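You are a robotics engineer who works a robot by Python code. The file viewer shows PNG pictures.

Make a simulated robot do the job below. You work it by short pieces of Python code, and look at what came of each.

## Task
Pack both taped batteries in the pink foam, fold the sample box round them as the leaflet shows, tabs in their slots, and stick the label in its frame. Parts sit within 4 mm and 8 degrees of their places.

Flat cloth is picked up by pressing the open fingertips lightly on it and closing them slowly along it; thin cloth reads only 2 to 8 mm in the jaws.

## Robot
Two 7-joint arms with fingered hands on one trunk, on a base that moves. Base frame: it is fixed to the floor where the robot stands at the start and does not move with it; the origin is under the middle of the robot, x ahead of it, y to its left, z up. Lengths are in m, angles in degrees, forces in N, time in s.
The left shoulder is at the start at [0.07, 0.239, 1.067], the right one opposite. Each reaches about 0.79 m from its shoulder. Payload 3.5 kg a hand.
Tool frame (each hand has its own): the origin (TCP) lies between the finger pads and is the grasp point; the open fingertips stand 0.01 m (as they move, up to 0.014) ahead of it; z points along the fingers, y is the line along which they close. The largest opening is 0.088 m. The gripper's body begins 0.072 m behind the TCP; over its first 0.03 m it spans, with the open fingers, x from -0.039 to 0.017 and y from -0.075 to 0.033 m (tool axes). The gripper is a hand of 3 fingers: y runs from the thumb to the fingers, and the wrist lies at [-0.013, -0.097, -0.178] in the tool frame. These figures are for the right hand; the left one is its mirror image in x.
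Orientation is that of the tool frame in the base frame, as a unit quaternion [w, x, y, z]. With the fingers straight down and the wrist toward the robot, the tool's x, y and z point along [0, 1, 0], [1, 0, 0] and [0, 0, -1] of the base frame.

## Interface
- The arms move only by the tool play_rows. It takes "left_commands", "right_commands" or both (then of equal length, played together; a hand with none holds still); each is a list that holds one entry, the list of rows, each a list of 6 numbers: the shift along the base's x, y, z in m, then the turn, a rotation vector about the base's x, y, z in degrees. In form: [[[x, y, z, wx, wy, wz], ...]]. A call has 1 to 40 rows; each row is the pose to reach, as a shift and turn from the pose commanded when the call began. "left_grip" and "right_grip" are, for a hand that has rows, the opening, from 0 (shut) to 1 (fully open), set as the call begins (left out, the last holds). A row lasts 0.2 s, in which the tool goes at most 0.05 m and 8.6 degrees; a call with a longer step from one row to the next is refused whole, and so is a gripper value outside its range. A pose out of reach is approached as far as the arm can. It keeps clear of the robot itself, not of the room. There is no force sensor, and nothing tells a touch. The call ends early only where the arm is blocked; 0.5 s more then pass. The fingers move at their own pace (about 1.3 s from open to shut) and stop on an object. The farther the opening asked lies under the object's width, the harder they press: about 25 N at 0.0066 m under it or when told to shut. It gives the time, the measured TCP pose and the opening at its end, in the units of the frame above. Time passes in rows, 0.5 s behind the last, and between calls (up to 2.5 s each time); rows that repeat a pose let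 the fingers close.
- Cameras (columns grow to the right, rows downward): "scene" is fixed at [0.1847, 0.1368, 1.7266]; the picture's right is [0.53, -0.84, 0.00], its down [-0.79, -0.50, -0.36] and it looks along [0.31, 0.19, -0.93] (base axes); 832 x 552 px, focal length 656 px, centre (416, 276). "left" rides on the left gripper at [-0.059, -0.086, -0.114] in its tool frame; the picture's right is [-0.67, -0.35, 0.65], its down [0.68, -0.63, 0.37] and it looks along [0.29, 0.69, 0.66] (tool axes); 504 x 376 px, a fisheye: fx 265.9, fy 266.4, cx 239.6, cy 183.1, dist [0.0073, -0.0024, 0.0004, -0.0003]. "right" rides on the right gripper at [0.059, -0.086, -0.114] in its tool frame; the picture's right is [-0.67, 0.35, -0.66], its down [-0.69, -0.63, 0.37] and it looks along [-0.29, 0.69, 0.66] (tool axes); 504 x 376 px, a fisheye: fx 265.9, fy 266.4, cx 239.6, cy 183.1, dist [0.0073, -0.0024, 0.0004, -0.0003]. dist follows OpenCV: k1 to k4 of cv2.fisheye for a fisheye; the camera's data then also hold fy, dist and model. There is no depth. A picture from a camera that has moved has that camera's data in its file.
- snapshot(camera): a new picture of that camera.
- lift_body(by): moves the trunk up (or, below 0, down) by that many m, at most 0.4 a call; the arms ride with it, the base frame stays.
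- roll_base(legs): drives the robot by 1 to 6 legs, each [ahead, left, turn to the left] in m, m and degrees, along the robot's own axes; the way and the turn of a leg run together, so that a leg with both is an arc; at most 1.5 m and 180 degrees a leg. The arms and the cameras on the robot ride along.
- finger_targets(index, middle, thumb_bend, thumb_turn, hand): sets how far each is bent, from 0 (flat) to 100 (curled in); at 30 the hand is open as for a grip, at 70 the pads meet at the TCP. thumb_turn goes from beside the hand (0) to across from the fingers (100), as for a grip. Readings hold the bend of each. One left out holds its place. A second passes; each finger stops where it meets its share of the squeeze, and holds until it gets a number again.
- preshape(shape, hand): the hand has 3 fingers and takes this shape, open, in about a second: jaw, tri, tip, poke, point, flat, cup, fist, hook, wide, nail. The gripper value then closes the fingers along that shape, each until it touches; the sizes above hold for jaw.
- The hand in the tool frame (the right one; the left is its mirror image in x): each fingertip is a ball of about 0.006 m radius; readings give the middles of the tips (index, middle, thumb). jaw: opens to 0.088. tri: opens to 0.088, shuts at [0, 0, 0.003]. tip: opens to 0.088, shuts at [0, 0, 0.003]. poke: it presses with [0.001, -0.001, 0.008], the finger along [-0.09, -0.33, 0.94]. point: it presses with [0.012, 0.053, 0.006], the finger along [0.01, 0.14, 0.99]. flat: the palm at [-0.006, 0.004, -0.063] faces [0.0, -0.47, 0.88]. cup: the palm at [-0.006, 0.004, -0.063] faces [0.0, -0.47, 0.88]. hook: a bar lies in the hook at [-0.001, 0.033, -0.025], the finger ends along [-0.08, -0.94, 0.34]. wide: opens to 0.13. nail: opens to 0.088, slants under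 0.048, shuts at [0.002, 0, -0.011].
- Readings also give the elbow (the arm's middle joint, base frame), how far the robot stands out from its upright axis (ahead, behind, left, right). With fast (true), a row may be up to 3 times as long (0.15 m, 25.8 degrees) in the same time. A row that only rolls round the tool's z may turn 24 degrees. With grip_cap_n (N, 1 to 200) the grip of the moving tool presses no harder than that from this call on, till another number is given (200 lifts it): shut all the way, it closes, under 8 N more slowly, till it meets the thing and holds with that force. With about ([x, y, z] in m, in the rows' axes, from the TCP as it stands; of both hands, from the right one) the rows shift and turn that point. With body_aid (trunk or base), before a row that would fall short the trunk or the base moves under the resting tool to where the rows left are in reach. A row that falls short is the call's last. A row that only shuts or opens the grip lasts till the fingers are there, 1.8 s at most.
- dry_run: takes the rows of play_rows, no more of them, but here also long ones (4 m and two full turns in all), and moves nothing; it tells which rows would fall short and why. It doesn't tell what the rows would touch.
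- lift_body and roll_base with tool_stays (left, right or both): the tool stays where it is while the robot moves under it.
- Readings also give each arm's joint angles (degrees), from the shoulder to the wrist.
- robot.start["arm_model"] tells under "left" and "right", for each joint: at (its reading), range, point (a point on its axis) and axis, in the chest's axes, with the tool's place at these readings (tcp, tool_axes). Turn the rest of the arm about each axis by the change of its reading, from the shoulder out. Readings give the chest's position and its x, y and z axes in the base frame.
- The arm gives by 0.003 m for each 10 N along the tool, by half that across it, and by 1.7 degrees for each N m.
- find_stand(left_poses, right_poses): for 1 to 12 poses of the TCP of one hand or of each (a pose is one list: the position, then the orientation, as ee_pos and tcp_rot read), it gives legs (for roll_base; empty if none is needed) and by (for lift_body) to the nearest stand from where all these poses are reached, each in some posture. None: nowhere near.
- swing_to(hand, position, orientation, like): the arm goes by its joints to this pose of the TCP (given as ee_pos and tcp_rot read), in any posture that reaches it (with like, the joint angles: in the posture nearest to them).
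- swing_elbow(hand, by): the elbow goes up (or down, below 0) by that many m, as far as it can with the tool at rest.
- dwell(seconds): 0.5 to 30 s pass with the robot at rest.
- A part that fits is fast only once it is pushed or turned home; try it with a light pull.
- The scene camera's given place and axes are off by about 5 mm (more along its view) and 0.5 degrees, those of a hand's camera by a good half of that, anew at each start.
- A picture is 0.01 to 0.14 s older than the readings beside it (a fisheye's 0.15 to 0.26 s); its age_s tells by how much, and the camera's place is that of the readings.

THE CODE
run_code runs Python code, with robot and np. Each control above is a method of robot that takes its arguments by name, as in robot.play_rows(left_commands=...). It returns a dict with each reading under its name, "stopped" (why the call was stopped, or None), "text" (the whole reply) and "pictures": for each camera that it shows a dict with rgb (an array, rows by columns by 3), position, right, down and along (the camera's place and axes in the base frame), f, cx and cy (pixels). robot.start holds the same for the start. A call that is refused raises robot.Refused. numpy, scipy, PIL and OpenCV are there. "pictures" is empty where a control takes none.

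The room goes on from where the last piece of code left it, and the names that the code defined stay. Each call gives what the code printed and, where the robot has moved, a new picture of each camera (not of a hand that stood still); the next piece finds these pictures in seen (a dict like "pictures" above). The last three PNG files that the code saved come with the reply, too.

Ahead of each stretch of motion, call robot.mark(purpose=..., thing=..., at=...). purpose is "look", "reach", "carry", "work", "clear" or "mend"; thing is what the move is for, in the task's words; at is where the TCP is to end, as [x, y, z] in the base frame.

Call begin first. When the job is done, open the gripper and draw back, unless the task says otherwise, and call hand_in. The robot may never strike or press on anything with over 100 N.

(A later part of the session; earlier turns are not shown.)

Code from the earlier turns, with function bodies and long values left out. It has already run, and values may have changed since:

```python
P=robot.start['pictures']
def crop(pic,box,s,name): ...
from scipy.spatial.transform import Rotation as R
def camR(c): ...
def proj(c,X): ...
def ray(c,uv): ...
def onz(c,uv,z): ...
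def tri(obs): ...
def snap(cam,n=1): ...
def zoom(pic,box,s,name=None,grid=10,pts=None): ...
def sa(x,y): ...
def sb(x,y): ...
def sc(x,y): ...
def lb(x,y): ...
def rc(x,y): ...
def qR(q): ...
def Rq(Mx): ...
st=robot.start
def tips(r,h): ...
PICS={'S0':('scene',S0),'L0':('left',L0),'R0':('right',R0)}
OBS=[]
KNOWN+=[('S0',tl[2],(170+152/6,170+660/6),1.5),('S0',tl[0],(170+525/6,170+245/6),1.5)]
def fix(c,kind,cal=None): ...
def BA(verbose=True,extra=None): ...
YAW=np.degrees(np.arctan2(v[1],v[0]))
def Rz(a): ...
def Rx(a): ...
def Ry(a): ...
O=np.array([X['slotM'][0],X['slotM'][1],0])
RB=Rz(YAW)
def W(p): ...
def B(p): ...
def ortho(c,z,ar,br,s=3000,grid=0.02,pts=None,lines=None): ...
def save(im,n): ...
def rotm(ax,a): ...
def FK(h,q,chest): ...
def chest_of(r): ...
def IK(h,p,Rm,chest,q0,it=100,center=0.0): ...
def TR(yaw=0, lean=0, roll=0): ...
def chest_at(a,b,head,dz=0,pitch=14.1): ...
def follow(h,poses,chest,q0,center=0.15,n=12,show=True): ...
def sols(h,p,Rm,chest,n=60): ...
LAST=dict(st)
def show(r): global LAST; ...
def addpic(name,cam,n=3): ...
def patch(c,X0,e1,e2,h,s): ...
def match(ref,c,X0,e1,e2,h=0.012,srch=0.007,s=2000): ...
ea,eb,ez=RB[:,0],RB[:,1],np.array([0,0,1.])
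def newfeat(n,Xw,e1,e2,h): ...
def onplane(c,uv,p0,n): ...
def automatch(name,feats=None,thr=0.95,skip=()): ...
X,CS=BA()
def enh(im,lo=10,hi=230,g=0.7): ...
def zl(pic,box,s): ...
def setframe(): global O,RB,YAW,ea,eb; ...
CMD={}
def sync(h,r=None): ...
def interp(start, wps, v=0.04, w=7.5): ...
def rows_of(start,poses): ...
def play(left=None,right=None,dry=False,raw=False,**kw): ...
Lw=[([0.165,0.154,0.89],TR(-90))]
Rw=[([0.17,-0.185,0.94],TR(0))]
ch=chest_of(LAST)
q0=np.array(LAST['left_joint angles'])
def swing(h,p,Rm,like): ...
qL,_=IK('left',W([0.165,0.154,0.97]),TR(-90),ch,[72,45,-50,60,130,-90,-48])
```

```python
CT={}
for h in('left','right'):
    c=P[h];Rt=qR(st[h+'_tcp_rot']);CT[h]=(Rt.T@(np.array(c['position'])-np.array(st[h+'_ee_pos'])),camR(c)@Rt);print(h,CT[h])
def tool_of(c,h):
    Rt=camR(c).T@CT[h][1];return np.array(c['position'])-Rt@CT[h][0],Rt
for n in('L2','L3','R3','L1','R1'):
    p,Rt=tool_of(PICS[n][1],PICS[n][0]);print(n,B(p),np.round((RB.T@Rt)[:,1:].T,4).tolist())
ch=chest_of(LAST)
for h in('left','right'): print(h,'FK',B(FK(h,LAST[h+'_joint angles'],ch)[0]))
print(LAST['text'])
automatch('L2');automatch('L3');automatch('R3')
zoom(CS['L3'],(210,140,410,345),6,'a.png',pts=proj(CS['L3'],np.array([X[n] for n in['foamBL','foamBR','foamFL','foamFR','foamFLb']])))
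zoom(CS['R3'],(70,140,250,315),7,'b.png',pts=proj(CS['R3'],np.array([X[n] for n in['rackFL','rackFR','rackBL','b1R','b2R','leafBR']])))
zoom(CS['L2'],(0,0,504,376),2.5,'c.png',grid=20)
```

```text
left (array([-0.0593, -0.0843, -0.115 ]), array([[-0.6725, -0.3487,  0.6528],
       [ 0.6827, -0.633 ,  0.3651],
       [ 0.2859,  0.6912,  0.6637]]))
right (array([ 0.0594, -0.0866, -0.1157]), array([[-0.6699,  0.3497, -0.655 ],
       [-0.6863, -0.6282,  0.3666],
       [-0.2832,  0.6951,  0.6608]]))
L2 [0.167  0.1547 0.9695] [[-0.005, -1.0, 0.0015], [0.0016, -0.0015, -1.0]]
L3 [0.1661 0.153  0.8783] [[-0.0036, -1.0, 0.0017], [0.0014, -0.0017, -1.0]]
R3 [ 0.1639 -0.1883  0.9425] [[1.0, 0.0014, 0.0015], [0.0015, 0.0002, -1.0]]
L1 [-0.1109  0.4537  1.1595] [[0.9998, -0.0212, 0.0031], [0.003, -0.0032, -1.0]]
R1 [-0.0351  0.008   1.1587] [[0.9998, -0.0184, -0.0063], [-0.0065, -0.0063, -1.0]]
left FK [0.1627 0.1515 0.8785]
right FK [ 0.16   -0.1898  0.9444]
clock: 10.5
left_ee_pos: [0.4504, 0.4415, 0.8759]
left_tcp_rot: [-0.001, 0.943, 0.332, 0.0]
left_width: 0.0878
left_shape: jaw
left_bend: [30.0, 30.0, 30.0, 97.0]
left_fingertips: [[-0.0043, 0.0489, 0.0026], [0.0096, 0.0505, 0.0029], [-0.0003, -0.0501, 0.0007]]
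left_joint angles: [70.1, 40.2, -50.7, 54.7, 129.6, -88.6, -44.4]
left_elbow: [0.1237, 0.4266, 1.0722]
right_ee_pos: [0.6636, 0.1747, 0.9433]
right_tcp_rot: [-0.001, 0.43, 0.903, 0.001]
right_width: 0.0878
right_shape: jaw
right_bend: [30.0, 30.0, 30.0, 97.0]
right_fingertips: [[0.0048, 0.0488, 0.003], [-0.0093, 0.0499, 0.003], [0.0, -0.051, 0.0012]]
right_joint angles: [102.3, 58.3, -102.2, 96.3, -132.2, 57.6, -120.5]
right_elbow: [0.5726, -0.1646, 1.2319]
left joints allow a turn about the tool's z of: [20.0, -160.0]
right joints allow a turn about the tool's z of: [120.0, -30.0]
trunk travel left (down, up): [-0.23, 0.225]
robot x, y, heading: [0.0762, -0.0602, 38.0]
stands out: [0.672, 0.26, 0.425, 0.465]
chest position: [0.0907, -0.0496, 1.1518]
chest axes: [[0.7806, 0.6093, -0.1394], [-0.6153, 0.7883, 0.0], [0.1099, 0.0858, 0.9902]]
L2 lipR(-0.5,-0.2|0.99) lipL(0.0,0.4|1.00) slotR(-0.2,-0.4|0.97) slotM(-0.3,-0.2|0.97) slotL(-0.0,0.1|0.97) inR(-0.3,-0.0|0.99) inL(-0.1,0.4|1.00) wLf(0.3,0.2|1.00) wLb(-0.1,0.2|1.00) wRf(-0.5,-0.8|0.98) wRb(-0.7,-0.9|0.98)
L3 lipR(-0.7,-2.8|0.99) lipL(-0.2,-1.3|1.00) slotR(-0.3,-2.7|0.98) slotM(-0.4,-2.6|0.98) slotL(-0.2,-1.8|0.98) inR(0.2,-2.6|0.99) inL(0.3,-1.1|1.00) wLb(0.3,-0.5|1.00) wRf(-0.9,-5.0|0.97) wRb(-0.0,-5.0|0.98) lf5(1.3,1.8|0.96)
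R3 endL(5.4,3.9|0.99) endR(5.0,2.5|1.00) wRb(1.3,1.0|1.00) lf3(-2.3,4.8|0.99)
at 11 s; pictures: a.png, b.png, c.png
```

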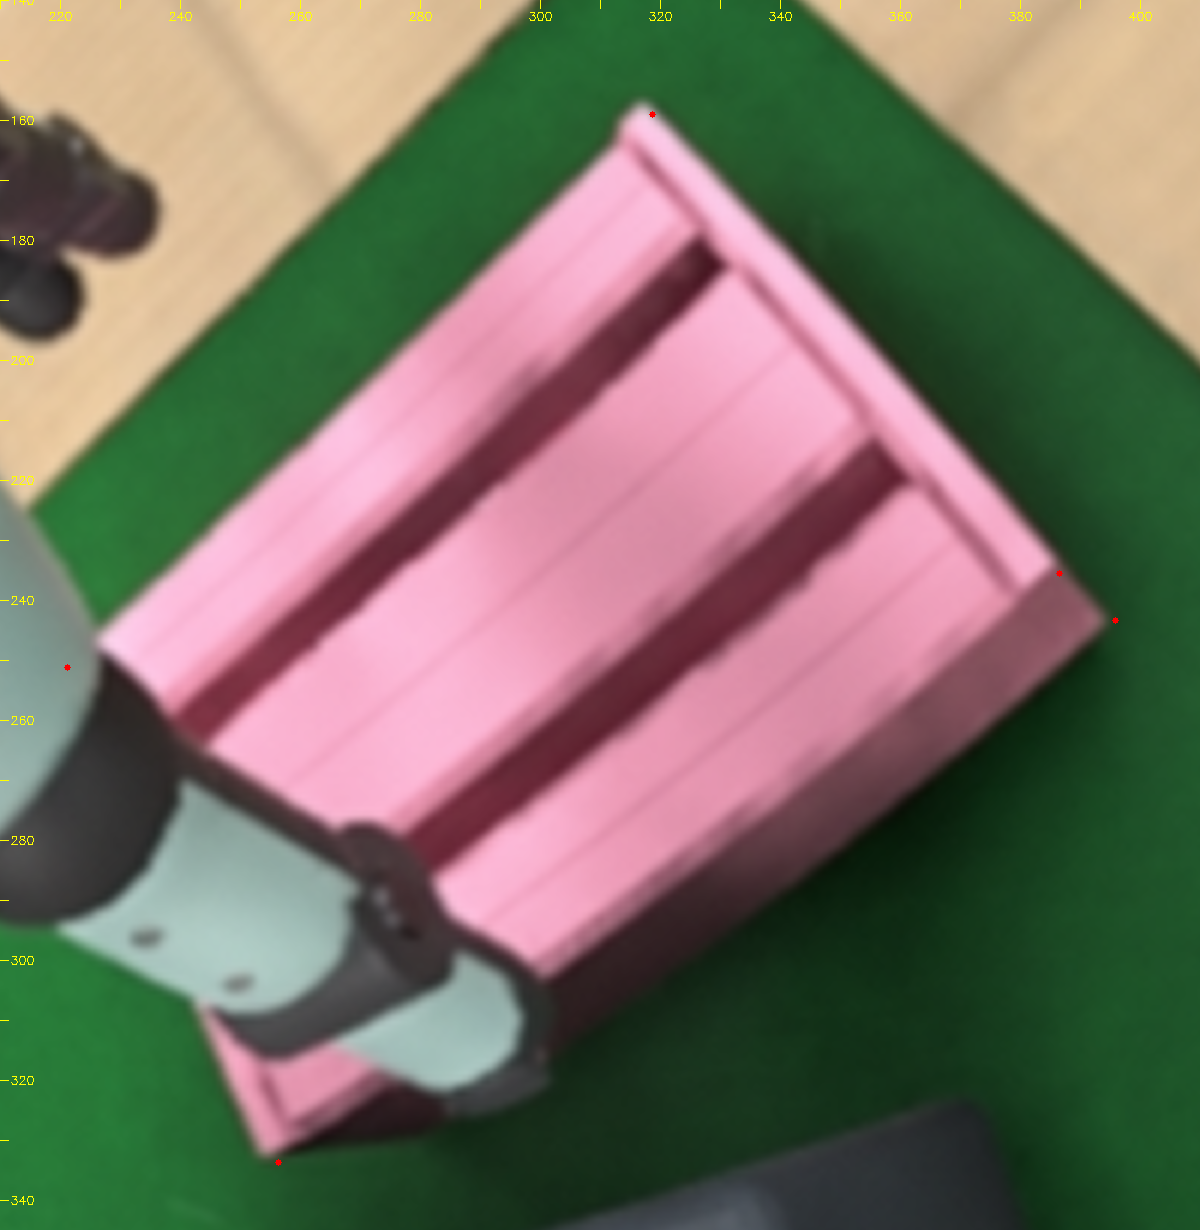

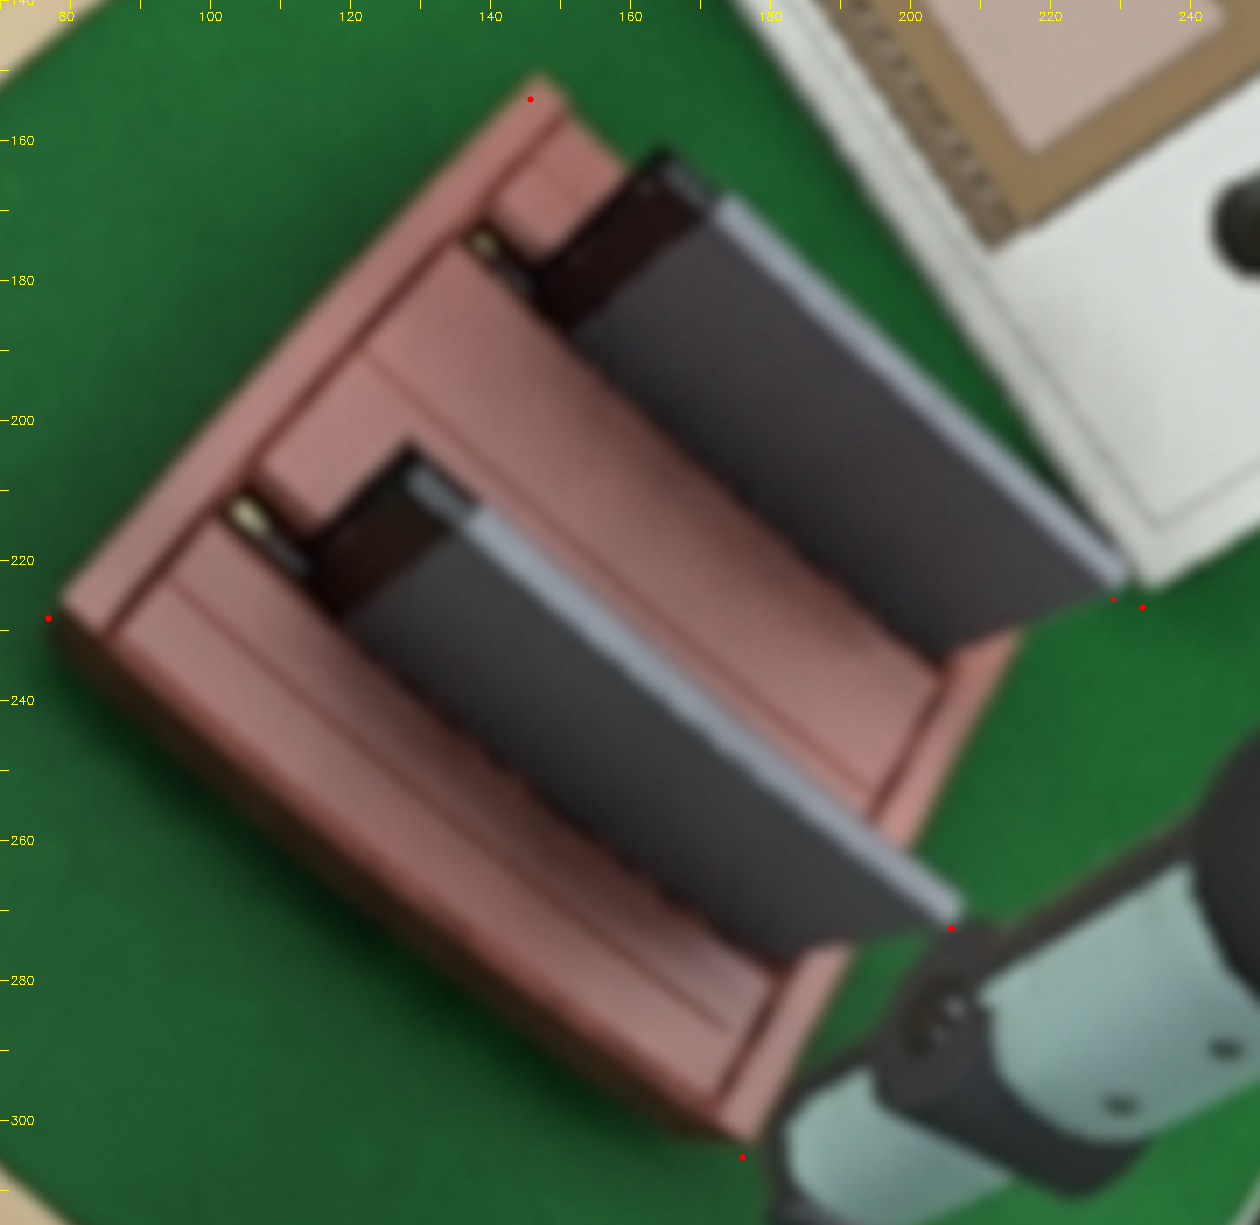

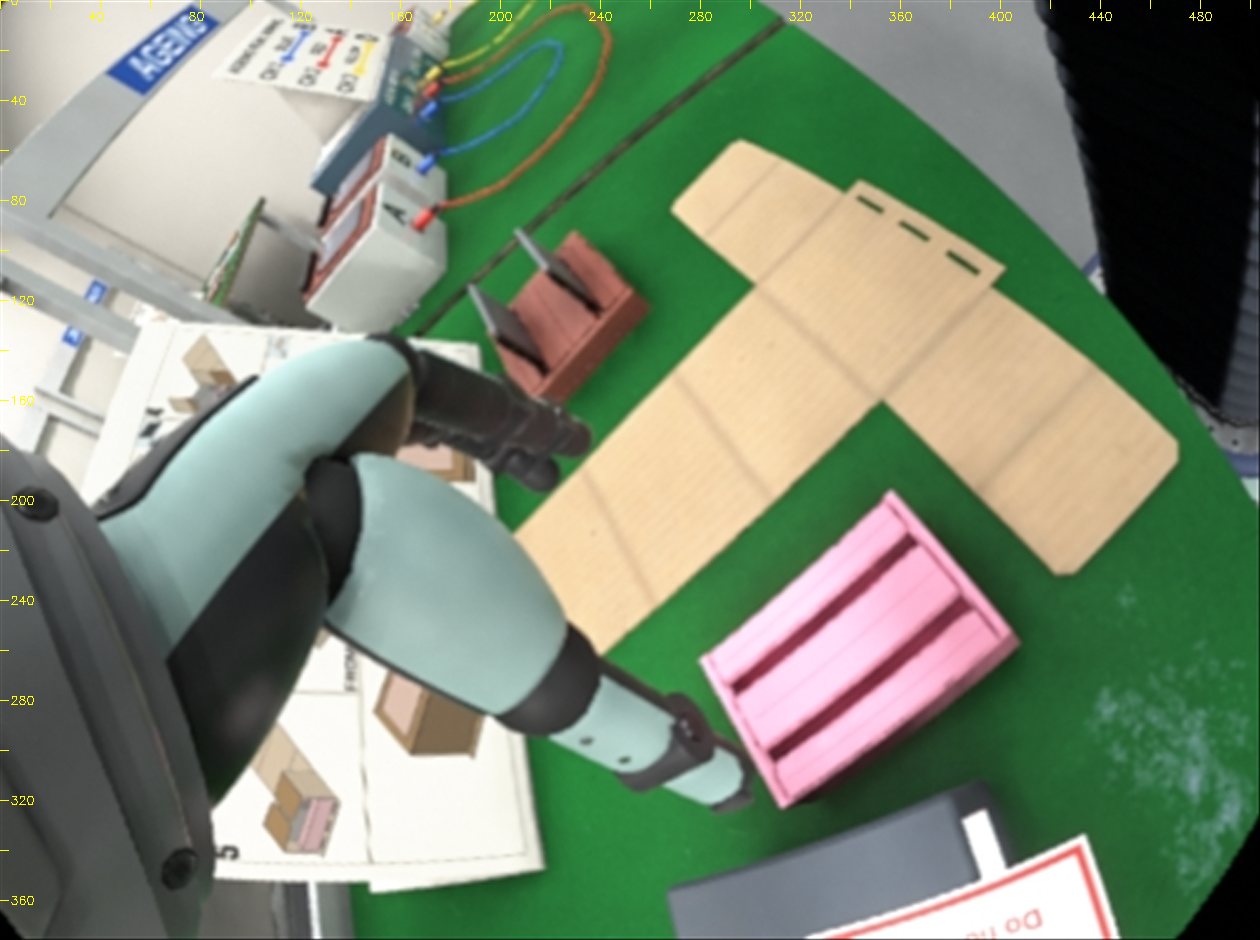

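```python
def orth(Mx): u_,s_,vt_=np.linalg.svd(Mx);return u_@vt_
Mr=orth(np.array([[-0.671,0.349,-0.654],[-0.6845,-0.6306,0.366],[-0.2845,0.693,0.662]]))
Ml=Mr*np.array([-1,1,1])[None,:]*np.array([-1,1,1])[:,None]
CT={'right':(np.array([0.059,-0.086,-0.114]),Mr),'left':(np.array([-0.059,-0.086,-0.114]),Ml)}
def camfrom(c,h,p,Rt):
    o=dict(c);o['position']=p+Rt@CT[h][0];o['right'],o['down'],o['along']=CT[h][1]@Rt.T;o['tool']=(p,Rt);return o
def fuse(name,poses):
    h,c=PICS[name]; c0=c.get('raw',c); L=[tool_of(c0,h)]+poses
    p=np.mean([x[0] for x in L],0);Rt=orth(np.sum([x[1] for x in L],0))
    o=camfrom(c0,h,p,Rt);o['raw']=c0;PICS[name]=(h,o);CS[name]=fix(o,h)
    print(name,'tool',B(p),'dev mm',[np.round((x[0]-p)@RB*1000,1).tolist() for x in L],[np.round(np.degrees(R.from_matrix(x[1]@Rt.T).as_rotvec())@RB,2).tolist() for x in L])
def rd(r,h): return (np.array(r[h+'_ee_pos']),qR(r[h+'_tcp_rot']))
fuse('L0',[rd(st,'left')]);fuse('R0',[rd(st,'right')])
fuse('L1',[(np.array([0.0468, 0.5014, 1.1577]),qR([0.002, 0.44, 0.898, -0.001]))])
fuse('R1',[(np.array([0.3858, 0.2049, 1.1607]),qR([0.001, 0.439, 0.898, -0.005]))])
fuse('L2',[(W([0.1655,0.1546,0.9708]),qR(LAST['left_tcp_rot'])),(W([0.165,0.154,0.97]),TR(-90))])
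fuse('L3',[rd(LAST,'left'),CMD['left']]);fuse('R3',[rd(LAST,'right')])
def l3(x,y): return (210+x/6,140+y/6)
def r3(x,y): return (70+x/7,140+y/7)
def l2(x,y): return (x/2.5,y/2.5)
for n,uv in {'foamFR':l3(642,99),'foamFL':l3(1057,563),'foamBL':l3(266,1159),'foamFLb':l3(1108,620)}.items(): OBS.append(('L3',n,uv,0.5))
for n,uv in {'foamFR':l2(892,490),'foamBR':l2(699,660),'foamBL':l2(783,807),'foamFLb':l2(1019,643),'b1R':l2(518,230),'b2R':l2(470,285),'rackFR':l2(575,231)}.items(): OBS.append(('L2',n,uv,0.6))
for n,uv in {'rackBL':r3(539,70),'rackFL':r3(60,600),'rackFR':r3(753,1142),'b1R':r3(958,912),'b2R':r3(1124,579),'leafBR':r3(1153,590)}.items(): OBS.append(('R3',n,uv,0.6))
OBS[:]=[o for o in OBS if not(o[0]=='L0' and o[1] in('rackFL','rackBL'))]
KNOWN[:]=[]
for h,nm,uvs in(('left','L3',[(229.3,175.7),(216.6,190.0)]),('right','R3',[(249.7,173.0),(262.7,187.2)])):
    p,Rt=PICS[nm][1]['tool']
    for i in(0,1): KNOWN.append((nm,p+Rt@np.array(LAST[h+'_fingertips'][i]),uvs[i],1.0))
import inspect
src=inspect.getsource(BA) if False else None
zoom(CS['S3'],(280,190,390,260),12,'a.png',pts=proj(CS['S3'],PICS['L3'][1]['tool'][0]+np.array(LAST['left_fingertips'])@PICS['L3'][1]['tool'][1].T))
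zoom(CS['L3'],(60,0,180,110),10,'b.png',pts=proj(CS['L3'],PICS['R3'][1]['tool'][0]+np.array(LAST['right_fingertips'])@PICS['R3'][1]['tool'][1].T))
a=zoom(CS['L3'],(195,155,245,205),12,pts=proj(CS['L3'],np.array([k[1] for k in KNOWN[:2]])));b=zoom(CS['R3'],(235,155,285,205),12,pts=proj(CS['R3'],np.array([k[1] for k in KNOWN[2:]])));save(np.hstack([a,b]),'c.png')
X,CS=BA()
```

```text
L0 tool [0.0756 0.2498 1.0809] dev mm [[0.5, -0.5, 0.4], [-0.5, 0.5, -0.4]] [[0.02, 0.06, 0.07], [-0.02, -0.06, -0.07]]
R0 tool [-0.1377 -0.1481  1.0812] dev mm [[0.1, 0.3, 0.9], [-0.1, -0.3, -0.9]] [[-0.04, -0.03, 0.07], [0.04, 0.03, -0.07]]
L1 tool [-0.111   0.4533  1.159 ] dev mm [[1.4, 0.2, 1.3], [-1.4, -0.2, -1.3]] [[0.02, -0.03, 0.0], [-0.02, 0.03, -0.0]]
R1 tool [-0.0349  0.0091  1.1606] dev mm [[-0.3, -0.4, -0.1], [0.3, 0.4, 0.1]] [[-0.02, -0.1, 0.04], [0.02, 0.1, -0.04]]
L2 tool [0.1658 0.154  0.9704] dev mm [[1.0, -0.6, -0.1], [-0.3, 0.6, 0.4], [-0.8, 0.0, -0.4]] [[-0.02, -0.02, -0.07], [0.06, -0.01, -0.0], [-0.05, 0.03, 0.07]]
L3 tool [0.1651 0.1529 0.8767] dev mm [[0.9, -1.3, 2.4], [-0.9, 0.2, -0.8], [-0.1, 1.1, -1.7]] [[-0.02, -0.02, -0.01], [0.07, -0.01, -0.03], [-0.04, 0.03, 0.05]]
R3 tool [ 0.1632 -0.188   0.9438] dev mm [[0.5, 0.4, 0.5], [-0.5, -0.4, -0.5]] [[-0.09, -0.06, 0.01], [0.09, 0.06, -0.01]]
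cost 46.35784705691048 370
scene [ 0.0014 -0.0002 -0.005   0.0038 -0.0056  0.0001] [0.0026 0.0025 0.0014 0.0025 0.0026 0.0015]
left [-0.001  -0.0007  0.0004  0.0024 -0.0016  0.0011] [0.0006 0.0006 0.0008 0.0016 0.0013 0.0014]
right [-0.0006  0.0008 -0.003  -0.0009 -0.0013  0.0026] [0.0008 0.0007 0.0009 0.0019 0.0021 0.0016]
b1R [0.6897 0.1519 0.8694] [1.1 0.7 1.2] S0:0.1 L0:0.1 R0:0.8 L2:0.9 R3:0.1
b2R [0.7326 0.1876 0.8694] [1.2 0.7 1.2] S0:0.1 L0:0.1 R0:0.1 L2:0.3 R3:0.1
dispBR [0.4881 0.5382 0.8789] [1.7 1.5 2.8] S0:0.1 L0:0.2
dispFR [0.3943 0.4893 0.879 ] [1.3 1.2 2.8] S0:0.3 L0:0.3
dispFRb [0.3956 0.4909 0.8035] [2.  1.9 5.7] S0:0.3 L0:0.3
endL [0.6232 0.4624 0.8068] [0.8 0.7 1.1] S0:0.2 L0:0.1 R0:0.1 L1:0.2 R3:0.1
endR [0.697  0.3688 0.8073] [0.9 0.7 1.1] S0:0.1 L0:0.1 R0:0.0 L1:0.3 R3:0.2
foamBL [0.4668 0.5058 0.8378] [0.8 0.6 1.1] S0:0.5 L0:0.3 L3:0.1 L2:0.5
foamBR [0.5158 0.447  0.8377] [0.9 0.7 1.1] S0:0.4 L0:0.1 L2:0.4
foamFL [0.3822 0.4368 0.8378] [0.6 0.5 1.1] S0:0.4 L0:0.2 L3:0.1
foamFLb [0.3826 0.4364 0.8037] [0.7 0.5 2. ] S0:0.3 L0:0.2 L3:0.2 L2:0.7
foamFR [0.4304 0.3777 0.8378] [0.7 0.6 1.1] S0:0.5 L0:0.2 L3:0.2 L2:0.5
foamFRb [0.4314 0.3781 0.8001] [1.5 0.9 3.5] S0:0.2 L0:0.2
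inL [0.4441 0.3182 0.8059] [0.5 0.4 0.8] S0:0.1 L0:0.1 L1:0.1 R1:0.1 L2:0.0 L3:0.2
inR [0.5195 0.2256 0.8061] [0.6 0.5 0.8] S0:0.0 L0:0.1 R0:0.1 L1:0.1 R1:0.2 L2:0.1 L3:0.1
labBR [0.4327 0.5414 0.8787] [2.  2.1 4.2] S0:0.1 L0:0.2
labFR [0.3522 0.5017 0.8745] [1.8 2.2 5.8] S0:0.3 L0:0.3
leafBR [0.7919 0.1912 0.8121] [2.3 0.8 2.4] S0:0.2 L0:0.1 R0:0.2 R3:0.2
lf1 [0.6866 0.4832 0.8543] [1.3 0.9 1.6] S0:0.1 L0:0.2 R1:0.4
lf3 [0.7886 0.3629 0.93  ] [1.1 0.8 1. ] S0:0.1 L0:0.4 R3:0.2
lf4 [0.7468 0.4544 0.9283] [1.3 0.8 1.3] S0:0.1 L0:0.1 R1:0.3
lf5 [0.8257 0.2725 0.9192] [1.2 0.7 1. ] S0:0.1 L0:0.1 L3:0.1
lf6 [0.7012 0.5522 0.9202] [1.8 1.5 2.3] S0:0.0 R1:0.1
lipL [0.3716 0.2583 0.8058] [0.5 0.5 0.8] S0:0.2 L0:0.1 L1:0.1 R1:0.0 L2:0.0 L3:0.1
lipR [0.4467 0.1665 0.8061] [0.6 0.5 0.8] S0:0.2 L0:0.1 R0:0.2 R1:0.2 L2:0.1 L3:0.1
rackBL [0.6859 0.2867 0.8257] [1.2 0.9 1.4] S0:0.5 R0:0.3 R3:0.3
rackFL [0.6011 0.2152 0.8256] [0.9 0.6 1.4] S0:0.2 R0:0.2 R3:0.2
rackFR [0.6754 0.1273 0.8256] [1.1 0.7 1.4] S0:0.2 L0:0.7 R0:0.7 L2:0.5 R3:0.3
slotL [0.3943 0.2491 0.806 ] [0.5 0.5 0.8] S0:0.1 L0:0.1 L2:0.0 L3:0.1
slotM [0.4181 0.2196 0.8059] [0.5 0.5 0.8] S0:0.2 L0:0.1 R0:0.2 L2:0.0 L3:0.1
slotR [0.442  0.1902 0.806 ] [0.6 0.5 0.8] S0:0.2 L0:0.0 R0:0.1 L2:0.1 L3:0.1
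wLb [0.3645 0.4091 0.806 ] [0.5 0.4 0.9] S0:0.0 L0:0.0 L1:0.2 R1:0.3 L2:0.2 L3:0.2
wLf [0.3107 0.3655 0.8059] [0.5 0.5 0.9] S0:0.1 L0:0.1 L1:0.1 R1:0.3 L2:0.1
wRb [0.5915 0.1279 0.8067] [0.7 0.5 0.9] S0:0.0 L0:0.1 R0:0.3 L2:0.1 L3:0.1 R3:0.2
wRf [0.5377 0.0842 0.8064] [0.7 0.6 0.9] S0:0.0 L0:0.1 R0:0.2 L2:0.2 L3:0.2
known [('L3', array([0.8, 1.4])), ('L3', array([ 0.3, -0.8])), ('R3', array([1., 1.])), ('R3', array([ 1.1, -0.6]))]
at 11 s; pictures: a.png, b.png, c.png
```

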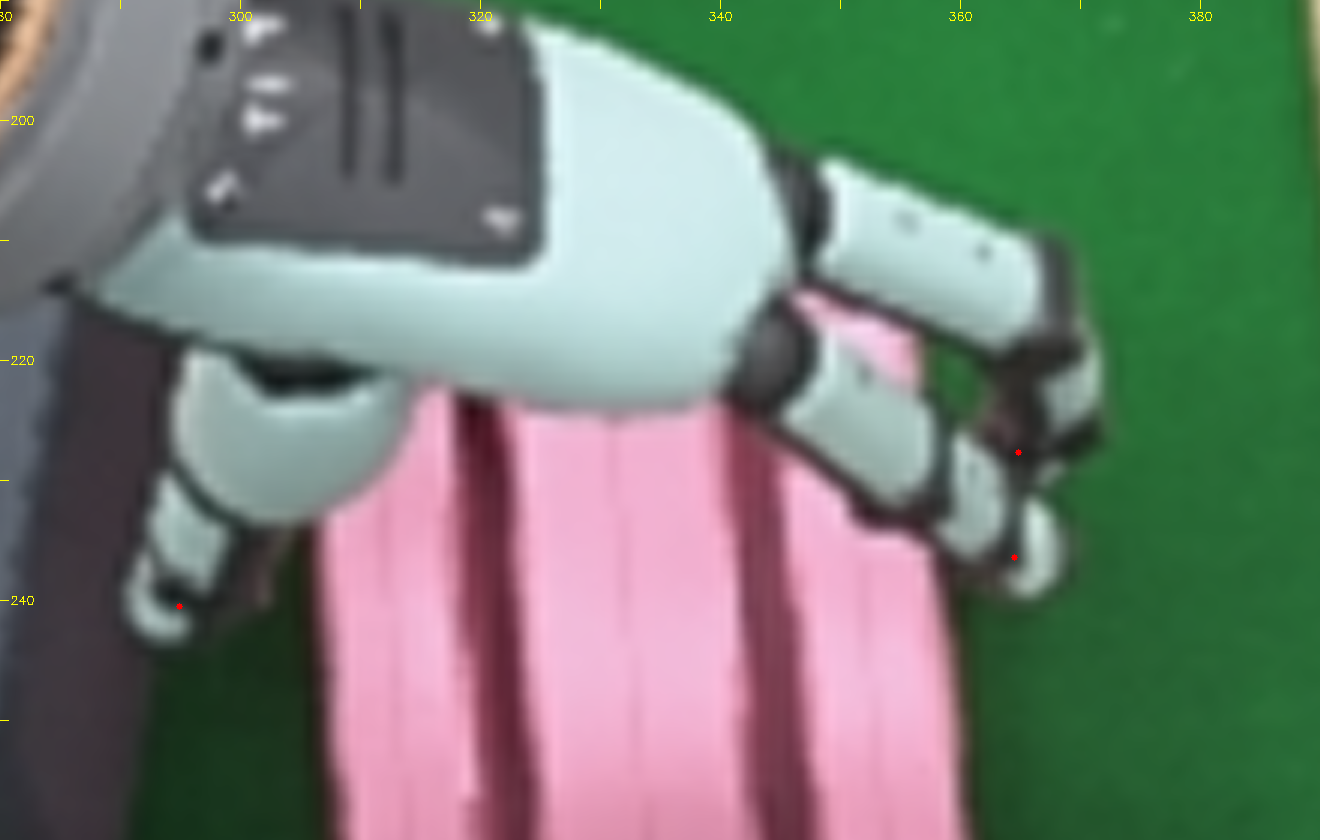

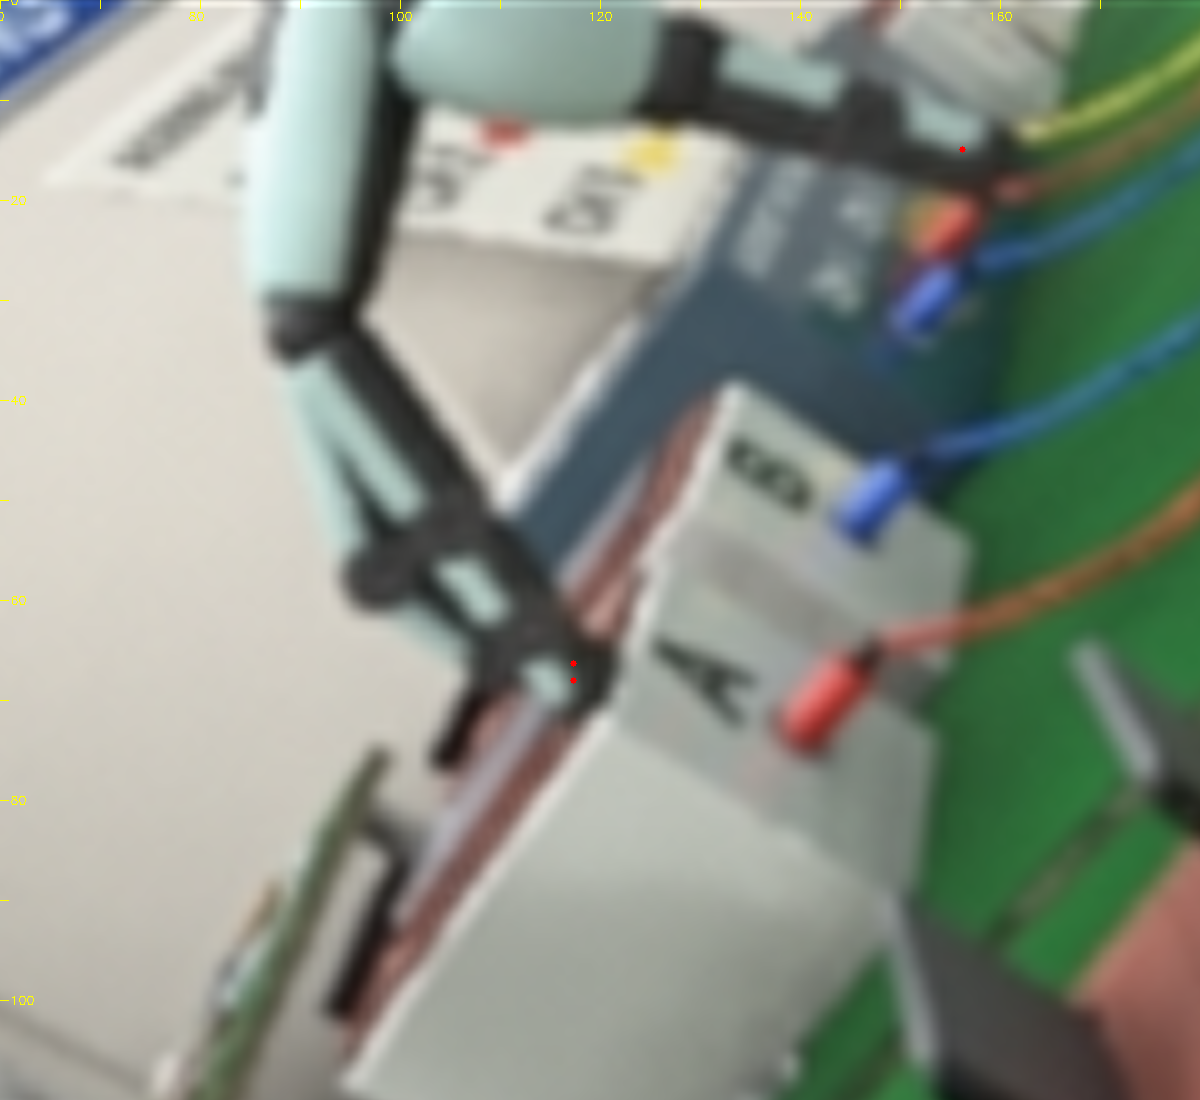

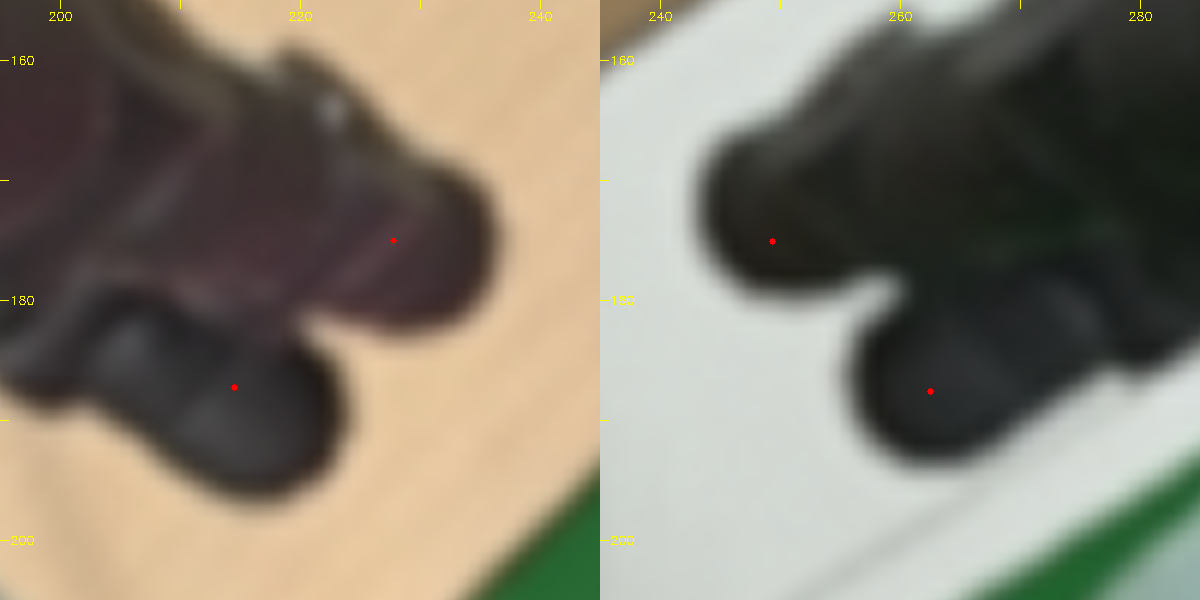

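```python
setframe();print(YAW,O)
F=B(np.array([X[n] for n in['foamFL','foamFR','foamBR','foamBL']]));print(F,F.mean(0))
d=(F[2]+F[3])-(F[0]+F[1]);fy=np.degrees(np.arctan2(d[1],d[0]));print('foam yaw',fy)
fc=F.mean(0)
r=play(left=[([fc[0],fc[1],0.822],TR(-90+fy),0.015)])
def addhand(name,h,usecmd=True,n=3):
    addpic(name,h,n);fuse(name,[rd(LAST,h)]+([CMD[h]] if usecmd else []));return CS[name]
addhand('L4','left')
r=play(left=[([fc[0],fc[1],0.822],TR(-90+fy))],left_grip=0.0,grip_cap_n=6)
print(r['left_fingertips'],r['left_bend'])
```

```text
39.00496195875902 [0.4181 0.2196 0.    ]
[[0.1088 0.1915 0.8378]
 [0.109  0.1152 0.8378]
 [0.219  0.1153 0.8377]
 [0.2179 0.1918 0.8378]] [0.1637 0.1534 0.8378]
foam yaw 0.11593900988827044
t 12.4 stopped None
left [0.164  0.1536 0.8219] y [-0.004 -1.    -0.002] z [ 0.001  0.002 -1.   ] w 0.0878 q [67.0, 36.3, -51.8, 48.5, 127.6, -84.5, -52.2]
right [ 0.1625 -0.1892  0.9433] y [1.    0.001 0.   ] z [ 0.     0.004 -1.   ] w 0.0878 q [102.2, 58.1, -102.2, 96.2, -132.2, 57.5, -120.5]
   left meas-cmd mm [ 0.3  0.2 -0.1] deg [ 0.11 -0.04 -0.33]
L4 tool [0.1638 0.1532 0.8227] dev mm [[-0.1, -0.7, 1.4], [0.2, 0.5, -0.8], [-0.1, 0.2, -0.7]] [[0.02, 0.03, -0.19], [0.04, -0.03, -0.07], [-0.06, 0.0, 0.26]]
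t 13.3 stopped None
left [0.164  0.1536 0.8219] y [-0.004 -1.    -0.002] z [ 0.001  0.002 -1.   ] w 0.0732 q [67.0, 36.3, -51.8, 48.5, 127.6, -84.5, -52.2]
right [ 0.1625 -0.1892  0.9433] y [1.    0.001 0.001] z [ 0.001  0.003 -1.   ] w 0.0878 q [102.2, 58.2, -102.2, 96.2, -132.2, 57.5, -120.5]
   left meas-cmd mm [ 0.3  0.2 -0.1] deg [ 0.11 -0.04 -0.33]
[[-0.0045, 0.0444, 0.0032], [0.009, 0.0415, 0.0027], [-0.0004, -0.0456, 0.0024]] [35.0, 38.0, 37.0, 98.0]
at 13 s; pictures: scene, left
```

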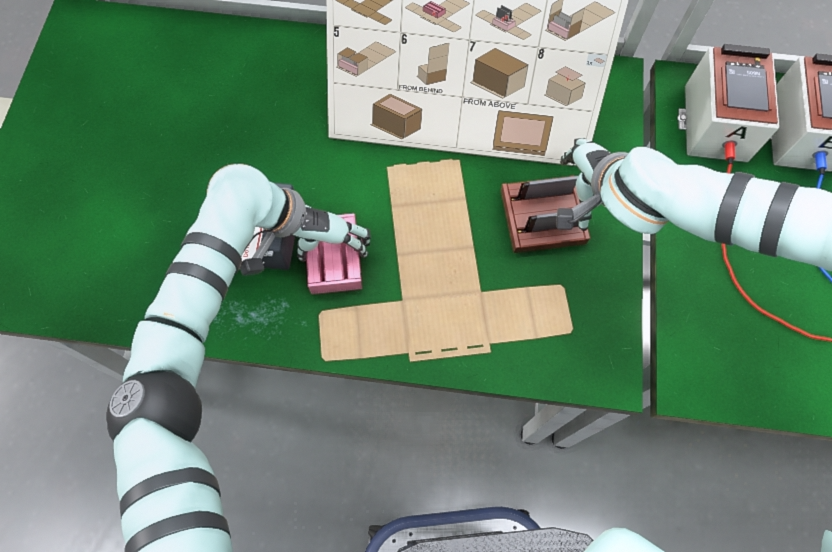

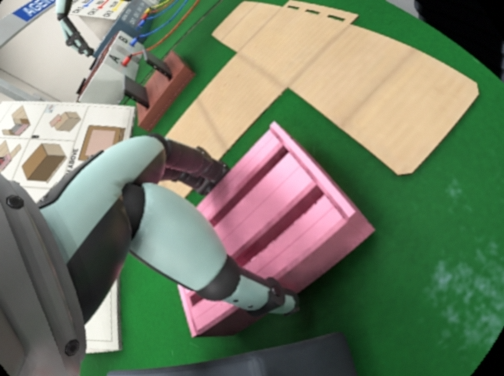

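```python
addhand('L5','left');addpic('S5','scene')
a=zoom(CS['L4'],(170,110,390,345),3.2);b=zoom(CS['L5'],(170,110,390,345),3.2);save(np.hstack([a,b]),'a.png')
a=ortho(CS['S0'],0.8378,(0.09,0.24),(0.09,0.22),5000);b=ortho(CS['S5'],0.8378,(0.09,0.24),(0.09,0.22),5000);save(np.hstack([a,b]),'b.png')
play(left=[([fc[0],fc[1],0.85],None),([0.042,0,0.85],TR(0)),([0.042,0,0.824],TR(0))],dry=True)
```

```text
L5 tool [0.1638 0.1532 0.8227] dev mm [[-0.1, -0.6, 1.4], [0.2, 0.4, -0.8], [-0.1, 0.2, -0.7]] [[0.02, 0.03, -0.2], [0.05, -0.03, -0.07], [-0.06, 0.0, 0.26]]
14 rows every row is in reach
left fingertips at the last pose, as now bent (base frame): [[0.488, 0.27, 0.821], [0.478, 0.279, 0.821], [0.415, 0.217, 0.822]]
at 13 s; pictures: scene, a.png, b.png
```

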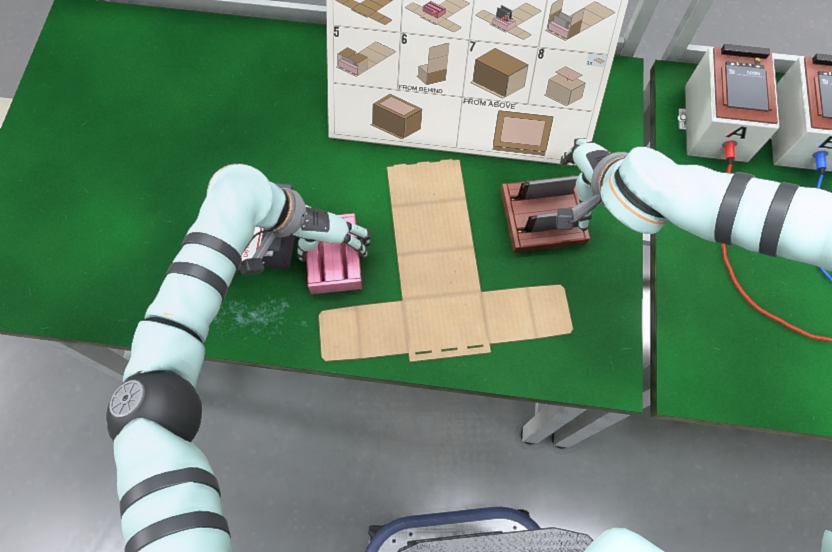

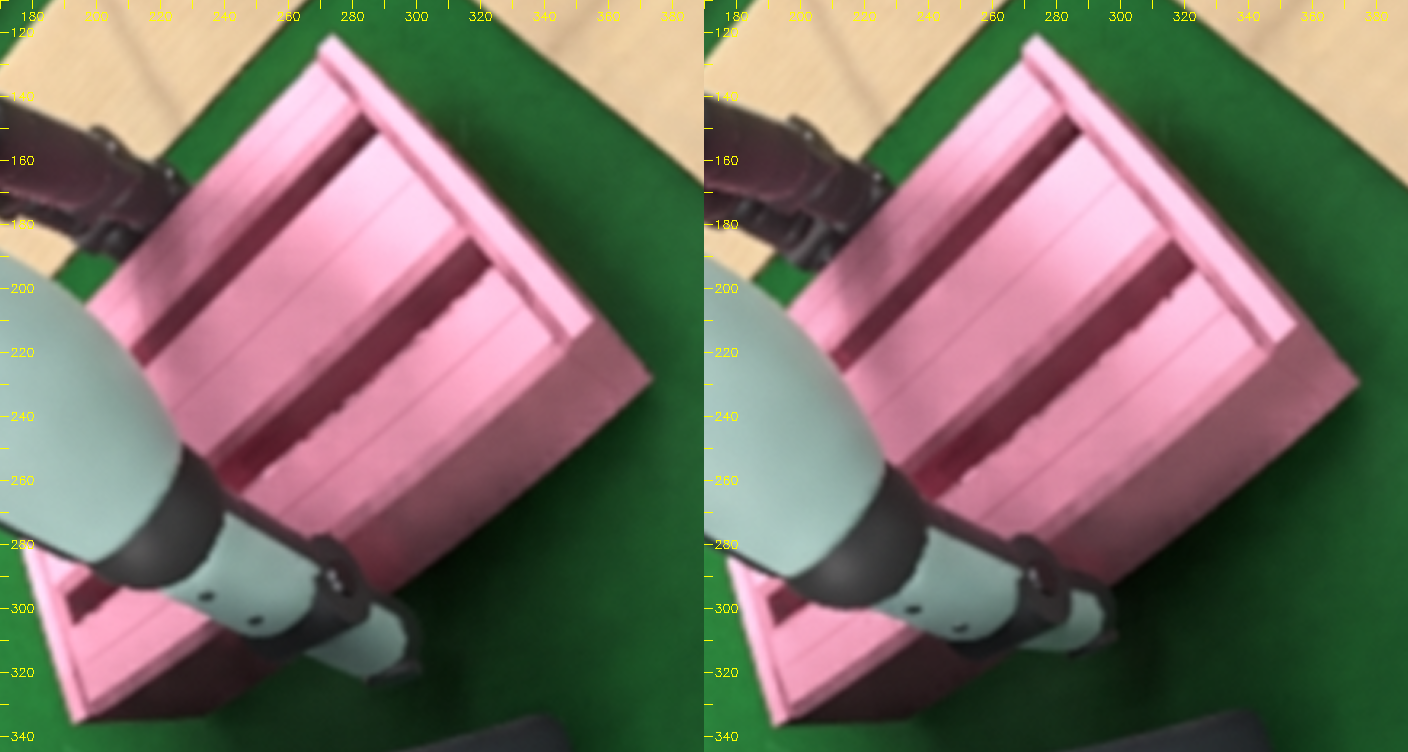

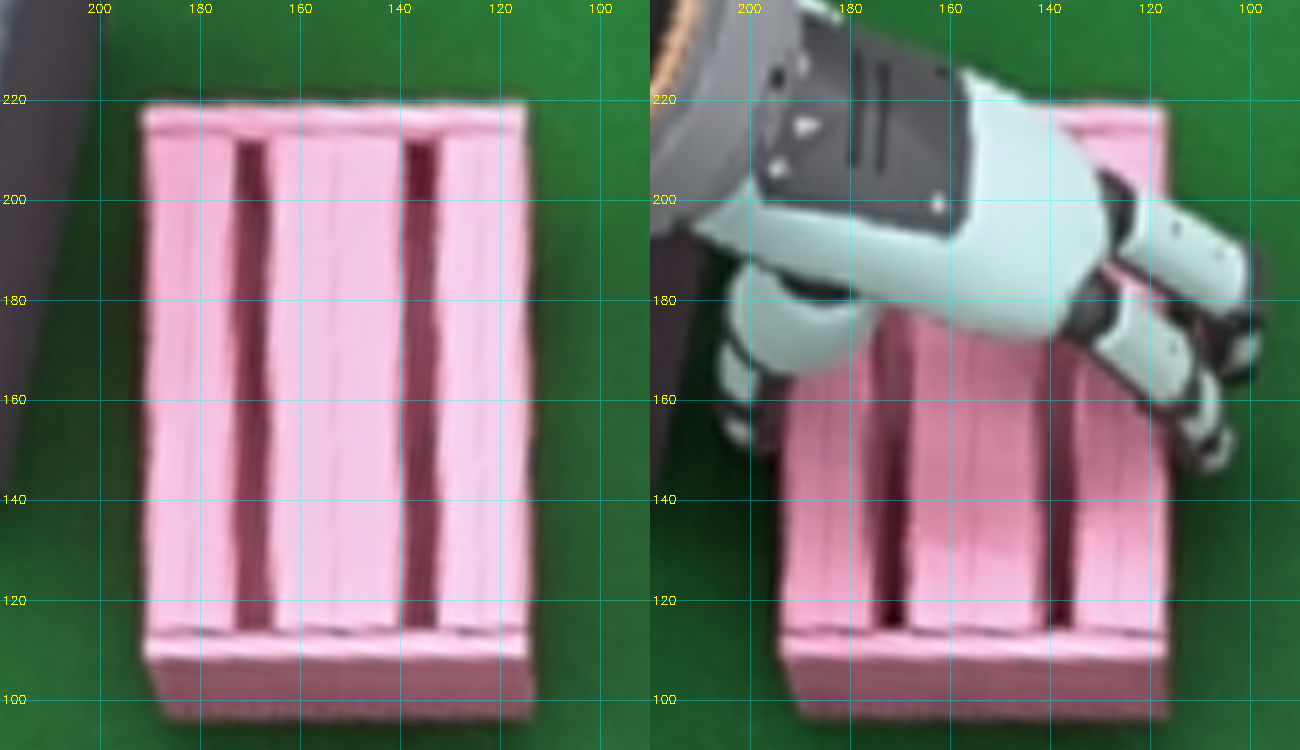

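```python
robot.mark(purpose='carry',thing='pink foam',at=W([0.0445,0,0.824]).tolist())
r=play(left=[([fc[0],fc[1]-0.002,0.845],None,0.012),([0.11,0.08,0.855],TR(-45)),([0.0445,0,0.84],TR(0)),([0.0445,0,0.831],TR(0),0.005)])
print(r['left_fingertips'])
addhand('L6','left');addpic('S6','scene')
a=ortho(CS['S6'],0.8378+0.009,(-0.03,0.11),(-0.08,0.08),5000);b=ortho(CS['L6'],0.8378+0.009,(-0.03,0.11),(-0.08,0.08),5000);save(np.hstack([a,b]),'b.png')
zoom(CS['L6'],(150,80,430,360),4.5,'a.png')
```

```text
t 17.8 stopped None
left [ 0.0434 -0.      0.831 ] y [ 1.    -0.001 -0.005] z [-0.005 -0.003 -1.   ] w 0.0714 q [63.9, 28.5, -68.7, 104.1, 59.1, -107.5, 119.0]
right [ 0.1624 -0.1898  0.9432] y [1.    0.001 0.   ] z [ 0.     0.004 -1.   ] w 0.0878 q [102.0, 58.0, -102.2, 96.0, -132.2, 57.4, -120.5]
   left meas-cmd mm [-1.1 -0.   0. ] deg [-0.15  0.31 -0.08]
[[-0.0042, 0.0416, 0.0027], [0.009, 0.0415, 0.0027], [0.0004, -0.043, 0.0017]]
L6 tool [ 0.0442 -0.0002  0.8313] dev mm [[0.5, -0.3, 0.5], [-0.8, 0.2, -0.3], [0.3, 0.2, -0.3]] [[0.02, -0.08, 0.02], [-0.08, 0.2, -0.05], [0.06, -0.11, 0.03]]
at 18 s; pictures: scene, left, b.png, a.png
```

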